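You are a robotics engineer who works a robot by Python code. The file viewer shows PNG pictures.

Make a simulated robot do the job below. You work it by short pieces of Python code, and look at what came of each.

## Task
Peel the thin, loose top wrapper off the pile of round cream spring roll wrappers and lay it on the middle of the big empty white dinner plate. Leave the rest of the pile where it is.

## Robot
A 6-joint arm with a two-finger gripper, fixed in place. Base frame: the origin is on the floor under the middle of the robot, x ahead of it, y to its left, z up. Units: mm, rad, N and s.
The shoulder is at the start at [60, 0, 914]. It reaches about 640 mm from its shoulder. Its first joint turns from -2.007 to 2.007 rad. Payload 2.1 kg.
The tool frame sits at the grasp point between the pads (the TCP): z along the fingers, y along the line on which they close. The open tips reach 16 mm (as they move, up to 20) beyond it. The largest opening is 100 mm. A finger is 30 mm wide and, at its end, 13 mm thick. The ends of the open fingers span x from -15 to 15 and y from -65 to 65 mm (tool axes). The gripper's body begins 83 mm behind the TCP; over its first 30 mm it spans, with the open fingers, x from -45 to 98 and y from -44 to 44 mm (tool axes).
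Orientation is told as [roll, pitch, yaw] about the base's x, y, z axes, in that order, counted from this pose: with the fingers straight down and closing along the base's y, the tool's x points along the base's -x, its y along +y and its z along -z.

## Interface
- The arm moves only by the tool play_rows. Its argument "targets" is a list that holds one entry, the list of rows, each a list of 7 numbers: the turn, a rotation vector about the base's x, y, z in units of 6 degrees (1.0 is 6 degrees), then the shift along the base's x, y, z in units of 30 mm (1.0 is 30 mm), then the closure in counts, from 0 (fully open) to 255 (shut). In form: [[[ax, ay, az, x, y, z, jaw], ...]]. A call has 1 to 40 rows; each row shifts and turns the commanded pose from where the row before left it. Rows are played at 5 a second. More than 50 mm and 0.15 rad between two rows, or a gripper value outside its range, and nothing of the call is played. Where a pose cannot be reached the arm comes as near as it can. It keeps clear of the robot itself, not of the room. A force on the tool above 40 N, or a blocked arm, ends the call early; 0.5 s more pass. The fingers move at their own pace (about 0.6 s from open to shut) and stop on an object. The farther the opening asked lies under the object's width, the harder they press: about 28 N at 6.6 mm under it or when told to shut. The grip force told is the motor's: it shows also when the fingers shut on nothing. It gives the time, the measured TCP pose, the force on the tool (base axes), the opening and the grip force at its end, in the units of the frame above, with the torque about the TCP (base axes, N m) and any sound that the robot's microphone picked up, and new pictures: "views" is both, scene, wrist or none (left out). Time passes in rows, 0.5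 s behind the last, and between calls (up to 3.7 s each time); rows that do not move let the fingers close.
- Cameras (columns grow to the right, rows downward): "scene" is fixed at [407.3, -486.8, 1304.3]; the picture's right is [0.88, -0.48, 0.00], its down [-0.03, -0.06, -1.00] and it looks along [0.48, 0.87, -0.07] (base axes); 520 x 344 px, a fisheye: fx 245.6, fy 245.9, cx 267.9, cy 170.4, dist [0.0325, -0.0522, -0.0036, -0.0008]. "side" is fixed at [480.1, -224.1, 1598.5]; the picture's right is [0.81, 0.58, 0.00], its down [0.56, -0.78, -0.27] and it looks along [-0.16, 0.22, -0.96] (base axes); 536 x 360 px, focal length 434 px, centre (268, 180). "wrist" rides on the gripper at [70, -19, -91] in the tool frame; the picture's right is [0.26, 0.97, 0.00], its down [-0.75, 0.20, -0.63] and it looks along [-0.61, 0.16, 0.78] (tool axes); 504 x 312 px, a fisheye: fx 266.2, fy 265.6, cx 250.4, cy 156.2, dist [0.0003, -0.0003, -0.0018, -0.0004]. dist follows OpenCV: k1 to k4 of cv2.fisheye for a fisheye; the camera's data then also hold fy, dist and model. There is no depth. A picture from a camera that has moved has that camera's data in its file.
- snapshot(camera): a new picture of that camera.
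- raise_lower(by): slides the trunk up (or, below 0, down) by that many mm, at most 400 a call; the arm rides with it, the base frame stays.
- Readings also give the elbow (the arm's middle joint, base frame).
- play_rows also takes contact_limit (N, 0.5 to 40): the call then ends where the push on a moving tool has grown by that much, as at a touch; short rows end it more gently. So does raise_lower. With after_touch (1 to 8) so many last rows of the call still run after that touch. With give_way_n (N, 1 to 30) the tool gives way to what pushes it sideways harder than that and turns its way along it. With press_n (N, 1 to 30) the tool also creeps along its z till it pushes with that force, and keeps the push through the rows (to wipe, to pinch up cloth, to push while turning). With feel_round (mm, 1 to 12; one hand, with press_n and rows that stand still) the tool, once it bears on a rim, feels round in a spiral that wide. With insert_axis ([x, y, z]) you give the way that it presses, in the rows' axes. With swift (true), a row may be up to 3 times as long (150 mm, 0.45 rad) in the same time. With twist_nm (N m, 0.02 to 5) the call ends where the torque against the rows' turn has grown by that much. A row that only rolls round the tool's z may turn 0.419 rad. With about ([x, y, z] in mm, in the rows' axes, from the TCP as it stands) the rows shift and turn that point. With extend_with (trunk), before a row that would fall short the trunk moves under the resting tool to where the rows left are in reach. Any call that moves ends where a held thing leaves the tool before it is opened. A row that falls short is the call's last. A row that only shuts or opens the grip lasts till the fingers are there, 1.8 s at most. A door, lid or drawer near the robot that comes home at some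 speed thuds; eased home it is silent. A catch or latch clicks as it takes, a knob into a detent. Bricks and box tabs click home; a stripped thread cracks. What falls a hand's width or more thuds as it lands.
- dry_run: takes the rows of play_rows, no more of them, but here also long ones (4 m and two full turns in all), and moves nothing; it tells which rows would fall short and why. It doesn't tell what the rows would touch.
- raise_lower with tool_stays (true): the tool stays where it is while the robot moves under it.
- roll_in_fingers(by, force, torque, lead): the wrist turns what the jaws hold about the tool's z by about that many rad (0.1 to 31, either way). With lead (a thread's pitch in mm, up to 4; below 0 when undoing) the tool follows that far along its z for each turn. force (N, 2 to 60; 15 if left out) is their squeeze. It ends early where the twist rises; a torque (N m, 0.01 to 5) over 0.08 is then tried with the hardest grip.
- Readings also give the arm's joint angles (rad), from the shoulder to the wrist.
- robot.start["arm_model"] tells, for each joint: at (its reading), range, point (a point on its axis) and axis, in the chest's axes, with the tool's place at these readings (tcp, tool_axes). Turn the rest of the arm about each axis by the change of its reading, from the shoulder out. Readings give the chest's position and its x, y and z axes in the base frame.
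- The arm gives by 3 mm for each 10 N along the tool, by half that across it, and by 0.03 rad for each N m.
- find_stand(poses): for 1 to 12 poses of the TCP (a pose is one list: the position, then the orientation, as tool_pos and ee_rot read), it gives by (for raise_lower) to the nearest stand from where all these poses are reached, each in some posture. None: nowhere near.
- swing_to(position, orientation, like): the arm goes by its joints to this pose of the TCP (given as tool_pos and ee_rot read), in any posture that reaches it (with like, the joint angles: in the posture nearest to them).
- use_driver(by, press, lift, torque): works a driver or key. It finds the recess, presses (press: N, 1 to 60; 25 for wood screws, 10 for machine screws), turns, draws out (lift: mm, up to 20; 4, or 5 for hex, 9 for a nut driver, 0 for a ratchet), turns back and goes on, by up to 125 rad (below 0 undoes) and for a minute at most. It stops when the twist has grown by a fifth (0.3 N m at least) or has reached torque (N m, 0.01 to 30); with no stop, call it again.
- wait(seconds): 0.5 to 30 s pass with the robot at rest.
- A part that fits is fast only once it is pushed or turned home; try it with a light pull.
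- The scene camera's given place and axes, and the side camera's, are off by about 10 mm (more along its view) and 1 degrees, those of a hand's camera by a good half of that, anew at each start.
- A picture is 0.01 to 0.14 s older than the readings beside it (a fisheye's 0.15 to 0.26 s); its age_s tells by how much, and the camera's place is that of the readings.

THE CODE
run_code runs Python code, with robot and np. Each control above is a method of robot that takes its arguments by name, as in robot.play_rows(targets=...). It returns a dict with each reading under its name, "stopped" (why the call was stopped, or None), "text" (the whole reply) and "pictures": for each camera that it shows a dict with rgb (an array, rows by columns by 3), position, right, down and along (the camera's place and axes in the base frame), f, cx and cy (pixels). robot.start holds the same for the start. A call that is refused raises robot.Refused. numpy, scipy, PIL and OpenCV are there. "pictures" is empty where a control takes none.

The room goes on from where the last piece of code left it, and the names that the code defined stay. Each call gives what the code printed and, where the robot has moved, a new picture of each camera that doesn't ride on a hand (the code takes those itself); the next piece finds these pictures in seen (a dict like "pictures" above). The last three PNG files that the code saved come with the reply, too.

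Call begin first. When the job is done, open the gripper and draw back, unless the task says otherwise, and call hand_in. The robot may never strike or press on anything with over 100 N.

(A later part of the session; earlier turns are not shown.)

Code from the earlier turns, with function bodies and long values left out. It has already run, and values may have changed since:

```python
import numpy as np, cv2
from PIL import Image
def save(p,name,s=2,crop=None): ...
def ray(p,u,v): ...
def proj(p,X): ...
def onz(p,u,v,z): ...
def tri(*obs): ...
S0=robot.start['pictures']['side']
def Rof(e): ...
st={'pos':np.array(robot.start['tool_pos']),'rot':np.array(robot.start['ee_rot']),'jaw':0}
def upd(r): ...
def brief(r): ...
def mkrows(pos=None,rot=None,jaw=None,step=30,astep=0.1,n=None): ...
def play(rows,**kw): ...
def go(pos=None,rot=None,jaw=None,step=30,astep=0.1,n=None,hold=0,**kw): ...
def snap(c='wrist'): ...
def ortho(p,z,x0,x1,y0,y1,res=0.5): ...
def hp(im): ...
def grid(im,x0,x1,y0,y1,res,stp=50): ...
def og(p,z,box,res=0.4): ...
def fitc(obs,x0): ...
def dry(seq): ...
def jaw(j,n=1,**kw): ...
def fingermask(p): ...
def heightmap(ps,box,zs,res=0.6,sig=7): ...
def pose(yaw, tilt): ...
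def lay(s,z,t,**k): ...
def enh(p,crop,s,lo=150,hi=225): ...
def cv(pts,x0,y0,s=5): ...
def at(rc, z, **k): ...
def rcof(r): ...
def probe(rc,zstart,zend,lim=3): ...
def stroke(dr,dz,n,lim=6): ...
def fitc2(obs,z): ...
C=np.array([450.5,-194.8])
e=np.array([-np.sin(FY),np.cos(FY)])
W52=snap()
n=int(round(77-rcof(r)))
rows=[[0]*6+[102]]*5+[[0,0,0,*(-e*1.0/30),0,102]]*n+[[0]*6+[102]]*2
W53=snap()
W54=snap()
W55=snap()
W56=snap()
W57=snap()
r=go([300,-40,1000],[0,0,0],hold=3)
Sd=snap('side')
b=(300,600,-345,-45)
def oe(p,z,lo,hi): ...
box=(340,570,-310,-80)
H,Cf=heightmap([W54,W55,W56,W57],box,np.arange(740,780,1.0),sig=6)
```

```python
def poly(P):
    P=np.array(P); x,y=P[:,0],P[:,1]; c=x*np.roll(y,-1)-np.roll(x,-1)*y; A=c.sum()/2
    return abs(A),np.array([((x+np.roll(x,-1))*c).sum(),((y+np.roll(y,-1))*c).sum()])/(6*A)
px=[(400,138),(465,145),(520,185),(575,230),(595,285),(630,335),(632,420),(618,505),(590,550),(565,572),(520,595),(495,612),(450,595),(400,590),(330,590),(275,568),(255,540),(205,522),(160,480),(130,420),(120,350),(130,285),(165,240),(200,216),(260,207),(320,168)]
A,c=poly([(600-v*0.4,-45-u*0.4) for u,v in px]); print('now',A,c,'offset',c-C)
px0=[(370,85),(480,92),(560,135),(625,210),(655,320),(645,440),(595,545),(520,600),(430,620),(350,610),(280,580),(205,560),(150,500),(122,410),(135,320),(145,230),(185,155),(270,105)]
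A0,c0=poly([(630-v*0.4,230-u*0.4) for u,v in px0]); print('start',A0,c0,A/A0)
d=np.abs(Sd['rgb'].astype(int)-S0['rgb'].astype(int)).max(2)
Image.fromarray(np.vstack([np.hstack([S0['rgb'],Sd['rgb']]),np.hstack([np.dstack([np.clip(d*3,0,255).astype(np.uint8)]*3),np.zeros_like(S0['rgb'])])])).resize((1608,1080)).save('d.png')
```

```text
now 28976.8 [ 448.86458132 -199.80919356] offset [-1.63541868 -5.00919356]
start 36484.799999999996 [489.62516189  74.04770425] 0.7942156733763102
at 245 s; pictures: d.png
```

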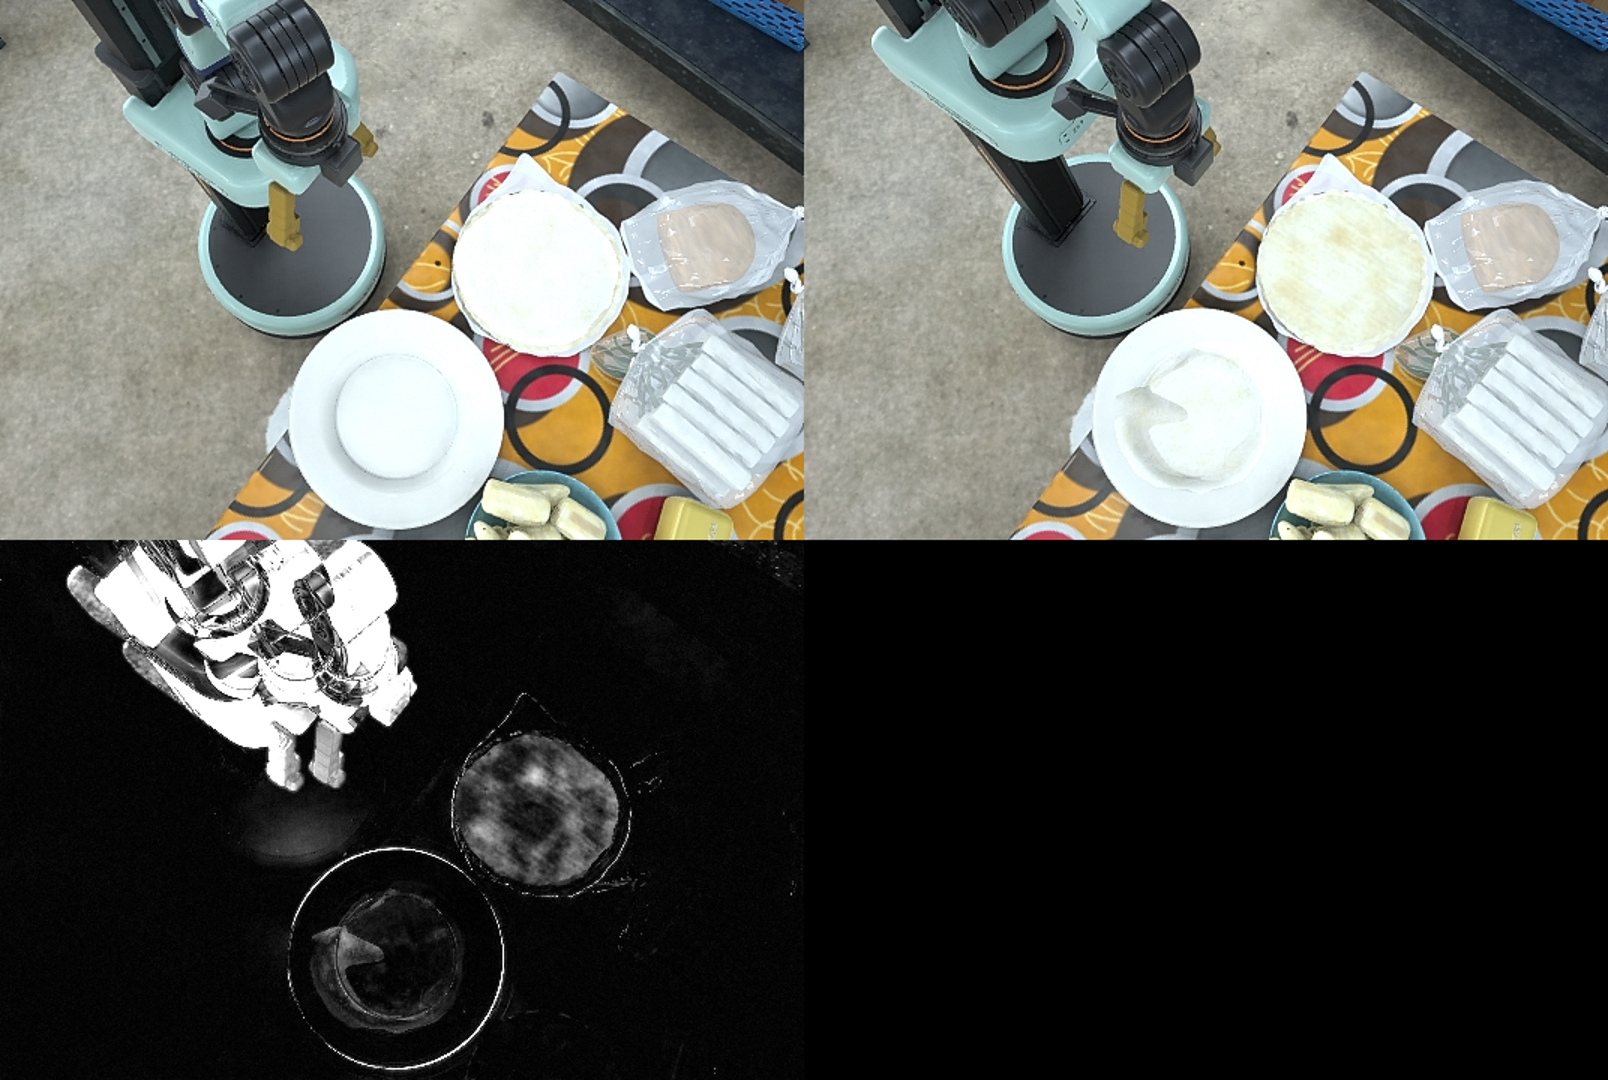

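```python
FY=-1.85; e=np.array([-np.sin(FY),np.cos(FY)]); T=0.4
P=lambda s,z:[*(C+e*s),z]
dry([([400,-150,900],pose(-0.9,0.1)),(P(20,830),pose(FY,T)),(P(32,766),pose(FY,T)),(P(48,766),pose(FY,T))])
```

```text
every row is in reach
at 245 s; pictures: scene, side
```

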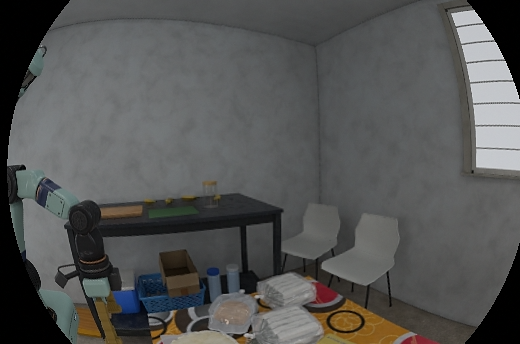

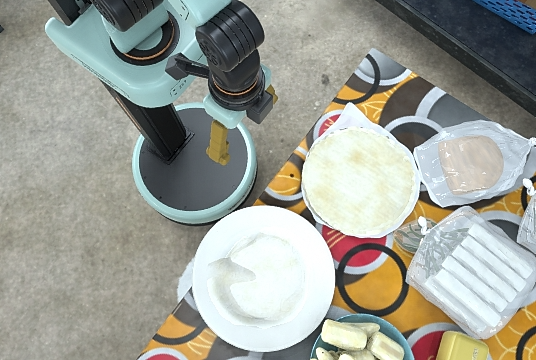

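```python
r=go([400,-150,900],pose(-0.9,0.1),jaw=255)
r=go(P(20,830),pose(FY,T),step=20,hold=1)
r=go(P(32,778),pose(FY,T),step=8,hold=3)
r=go(P(32,760),pose(FY,T),step=0.8,contact_limit=3)
W58=snap(); save(W58,'w1.png',3)
def slide(n):
    return play([[0]*6+[255]]*4+[[0,0,0,*(e*1.0/30),0,255]]*n+[[0]*6+[255]]*2,press_n=3)
r=slide(6)
W59=snap(); save(W59,'w2.png',3)
```

```text
t 247.4 pos [399.9, -150.6, 898.5] rot [0.098, 0.005, -0.897] F [1.3, -1.4, -0.6] M [-0.02, -0.01, -0.04] gap 0.0 ff 24.6 stop None
t 250.0 pos [470.2, -199.3, 831.1] rot [0.405, -0.002, -1.851] F [0.3, -0.2, 0.3] M [0.0, 0.0, 0.03] gap 0.0 ff 24.5 stop None
t 252.1 pos [481.8, -203.8, 779.0] rot [0.405, -0.004, -1.849] F [0.0, -0.2, -0.6] M [-0.01, 0.0, -0.01] gap 0.0 ff 24.9 stop None
t 256.6 pos [481.4, -203.4, 765.1] rot [0.395, -0.001, -1.848] F [-0.3, -0.6, 0.3] M [-0.01, -0.04, 0.01] gap 0.0 ff 24.7 stop stopped in row 20: the force on the tool changed by as much as was asked; the commanded pose now lies on the row's line, as far along as the tool got
t 259.2 pos [487.2, -206.1, 767.0] rot [0.395, -0.001, -1.848] F [-0.8, 0.9, 2.1] M [0.01, 0.01, 0.04] gap 0.0 ff 25.1 stop None
at 259 s; pictures: scene, side, w1.png, w2.png
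```

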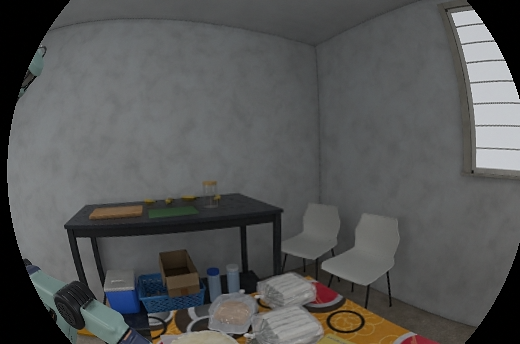

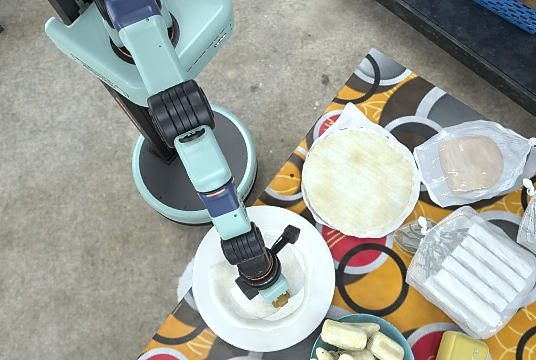

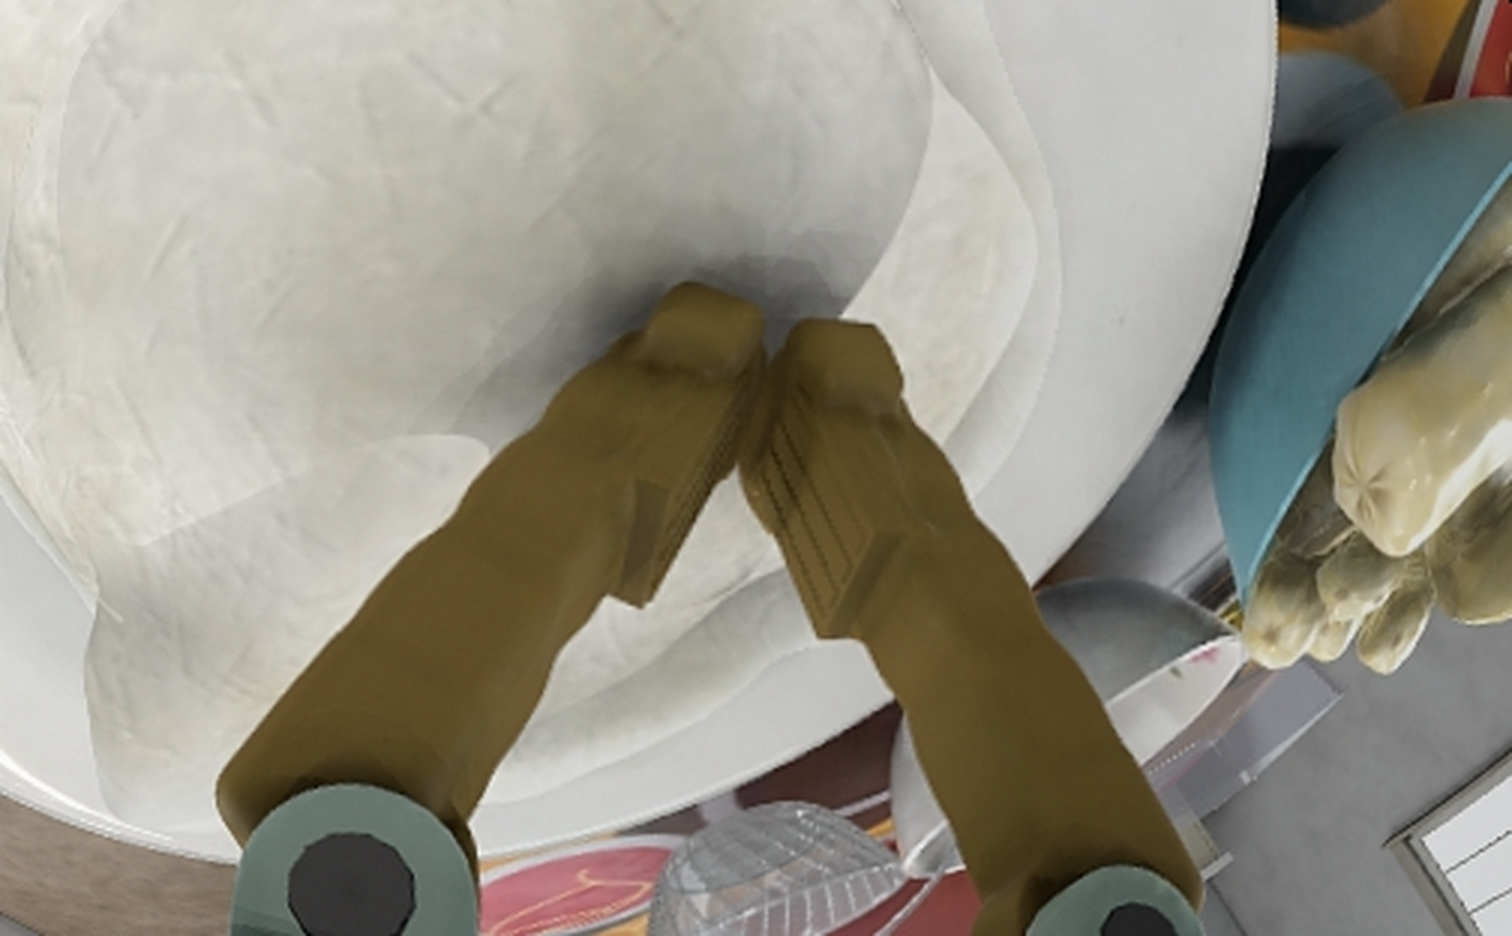

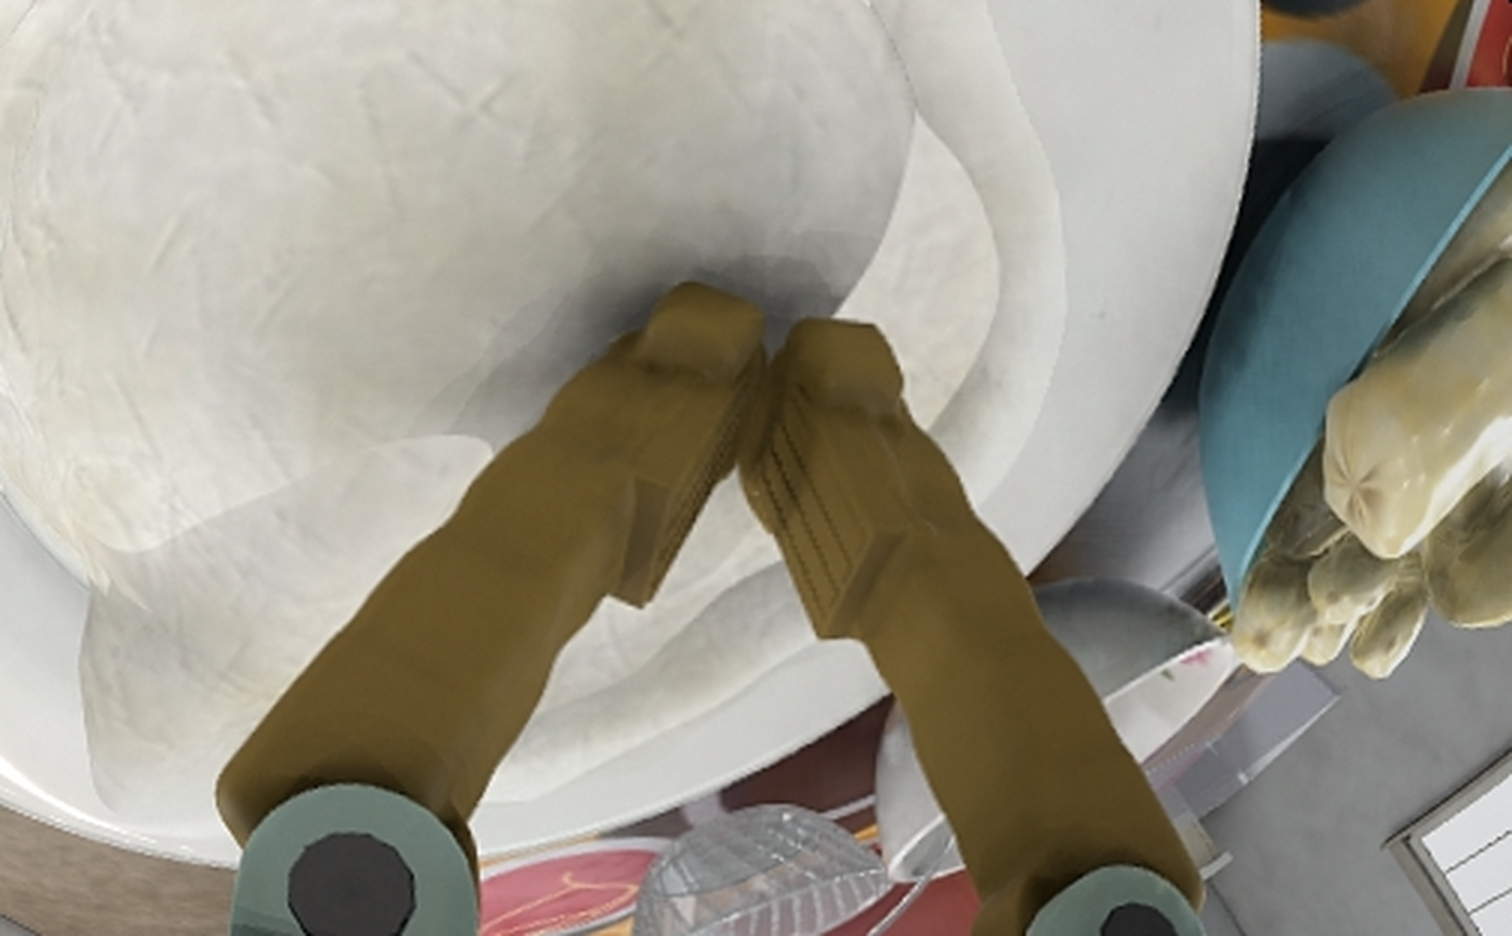

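```python
r=slide(7)
r=go(st['pos']+[0,0,30],step=4)
r=go([420,-185,830],pose(-1.6,0.1),jaw=0,step=15)
r=go([395,-165,803],[0,0,-1.6],hold=3); W60=snap()
r=go([385,-180,830],[0,0,-0.9],hold=1); W61=snap()
r=go([360,-190,900],[0,0.05,-0.1],hold=3); W62=snap()
save(W60,'w1.png',3); save(W62,'w2.png',3)
r=go([300,-40,1000],[0,0,0],hold=3)
Sd=snap('side')
Image.fromarray(np.hstack([oe(W62,753,160,235),oe(Sd,753,200,255)])).save('o1.png')
```

```text
t 262.0 pos [493.1, -207.4, 766.3] rot [0.395, -0.001, -1.848] F [0.3, -0.5, 1.7] M [0.03, 0.04, 0.0] gap 0.0 ff 24.5 stop None
t 264.0 pos [495.0, -208.7, 794.2] rot [0.395, -0.001, -1.848] F [-0.3, -0.8, 0.8] M [-0.02, 0.0, -0.01] gap 0.0 ff 24.3 stop None
t 265.7 pos [419.5, -185.3, 832.1] rot [0.103, -0.001, -1.603] F [0.0, 0.1, -0.5] M [-0.04, 0.01, -0.03] gap 99.9 ff 0.2 stop None
t 266.8 pos [394.5, -163.2, 803.2] rot [0.002, 0.0, -1.602] F [-0.5, 0.2, 0.2] M [0.02, 0.0, 0.03] gap 99.9 ff 0.0 stop None
t 268.8 pos [386.4, -182.1, 827.8] rot [-0.003, 0.003, -0.899] F [-0.1, -0.7, -0.2] M [0.01, 0.01, -0.01] gap 99.9 ff 0.0 stop None
t 271.2 pos [360.3, -188.9, 899.3] rot [0.002, 0.046, -0.102] F [-0.1, 0.7, 0.2] M [0.0, -0.03, 0.0] gap 99.9 ff 0.1 stop None
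t 273.3 pos [297.5, -41.2, 1002.5] rot [-0.006, 0.0, 0.009] F [-0.3, -0.1, -0.5] M [-0.02, -0.02, -0.04] gap 99.9 ff 0.1 stop None
at 273 s; pictures: scene, side, w1.png, w2.png, o1.png
```

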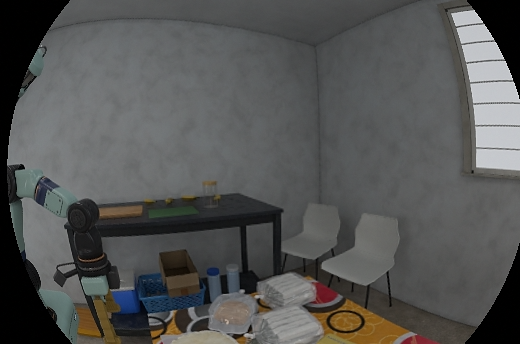

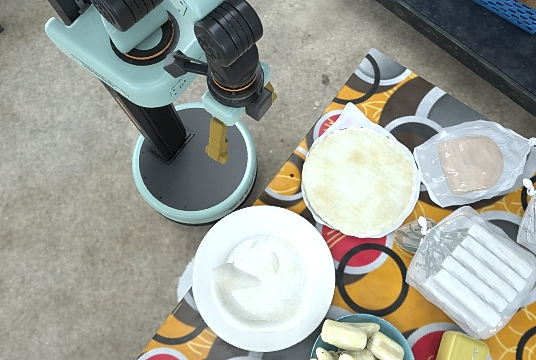

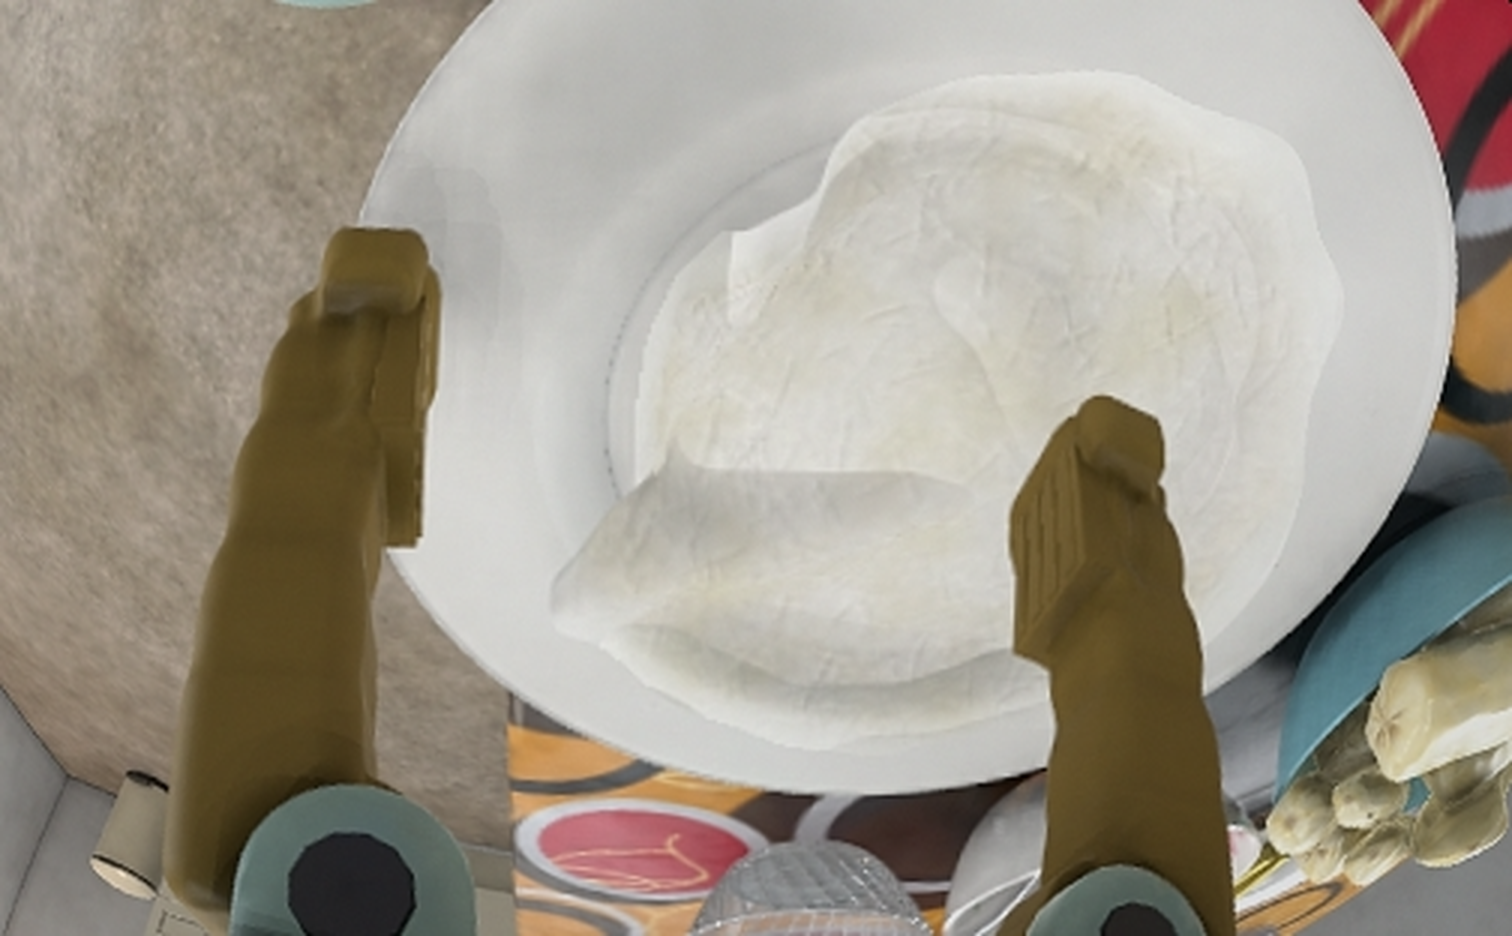

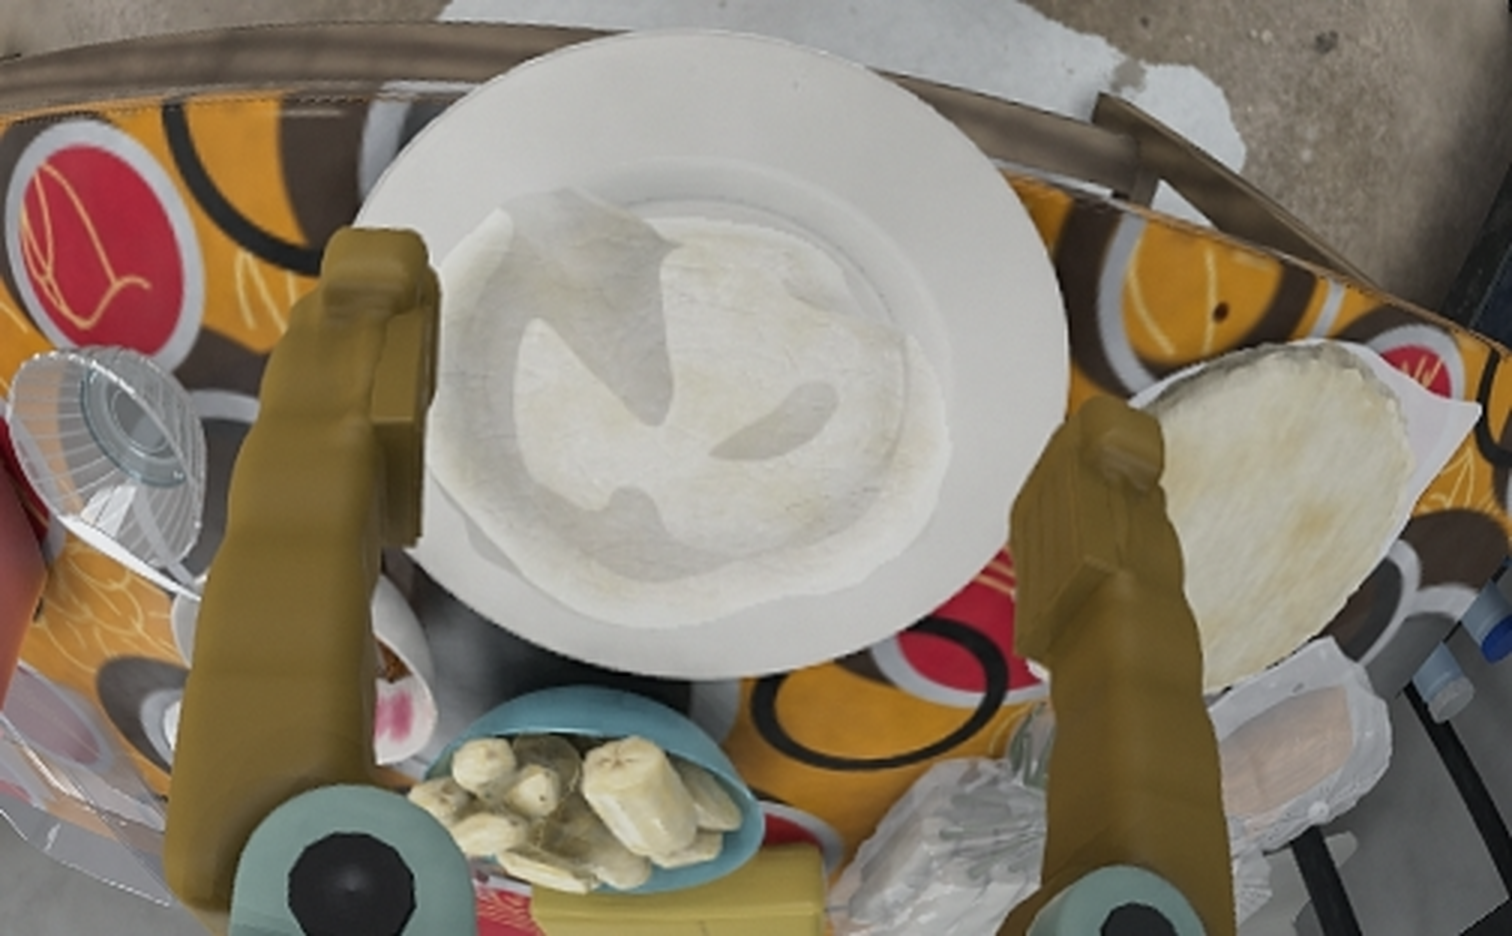

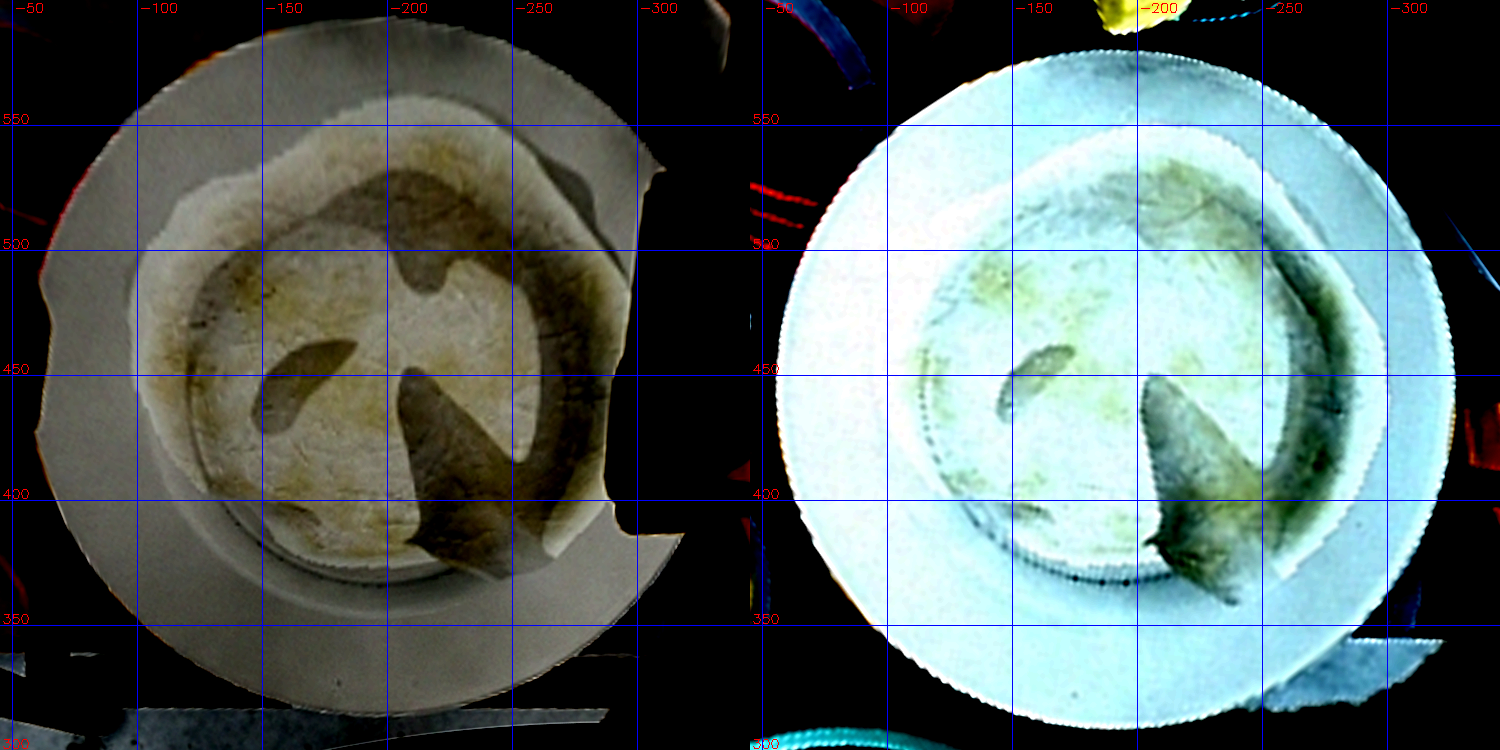

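```python
px=[(1150,124),(1215,132),(1260,170),(1310,230),(1350,285),(1385,340),(1385,415),(1360,490),(1320,545),(1280,582),(1235,600),(1170,570),(1110,568),(1040,560),(1000,535),(975,500),(925,470),(895,420),(885,340),(895,270),(940,215),(1010,188),(1080,145)]
A,c=poly([(600-v*0.4,-45-(u-750)*0.4) for u,v in px])
pc=np.array([600-389*0.4,-45-(1116-750)*0.4])
print(A,c,'plate',pc,'offset',c-pc,np.linalg.norm(c-pc))
```

```text
27766.4 [ 454.54439707 -201.12749222] plate [ 444.4 -191.4] offset [10.14439707 -9.72749222] 14.054639686563915
at 273 s; pictures: none, as the robot has not moved
```

Request:
hand_in()

```text
Handed in.
```

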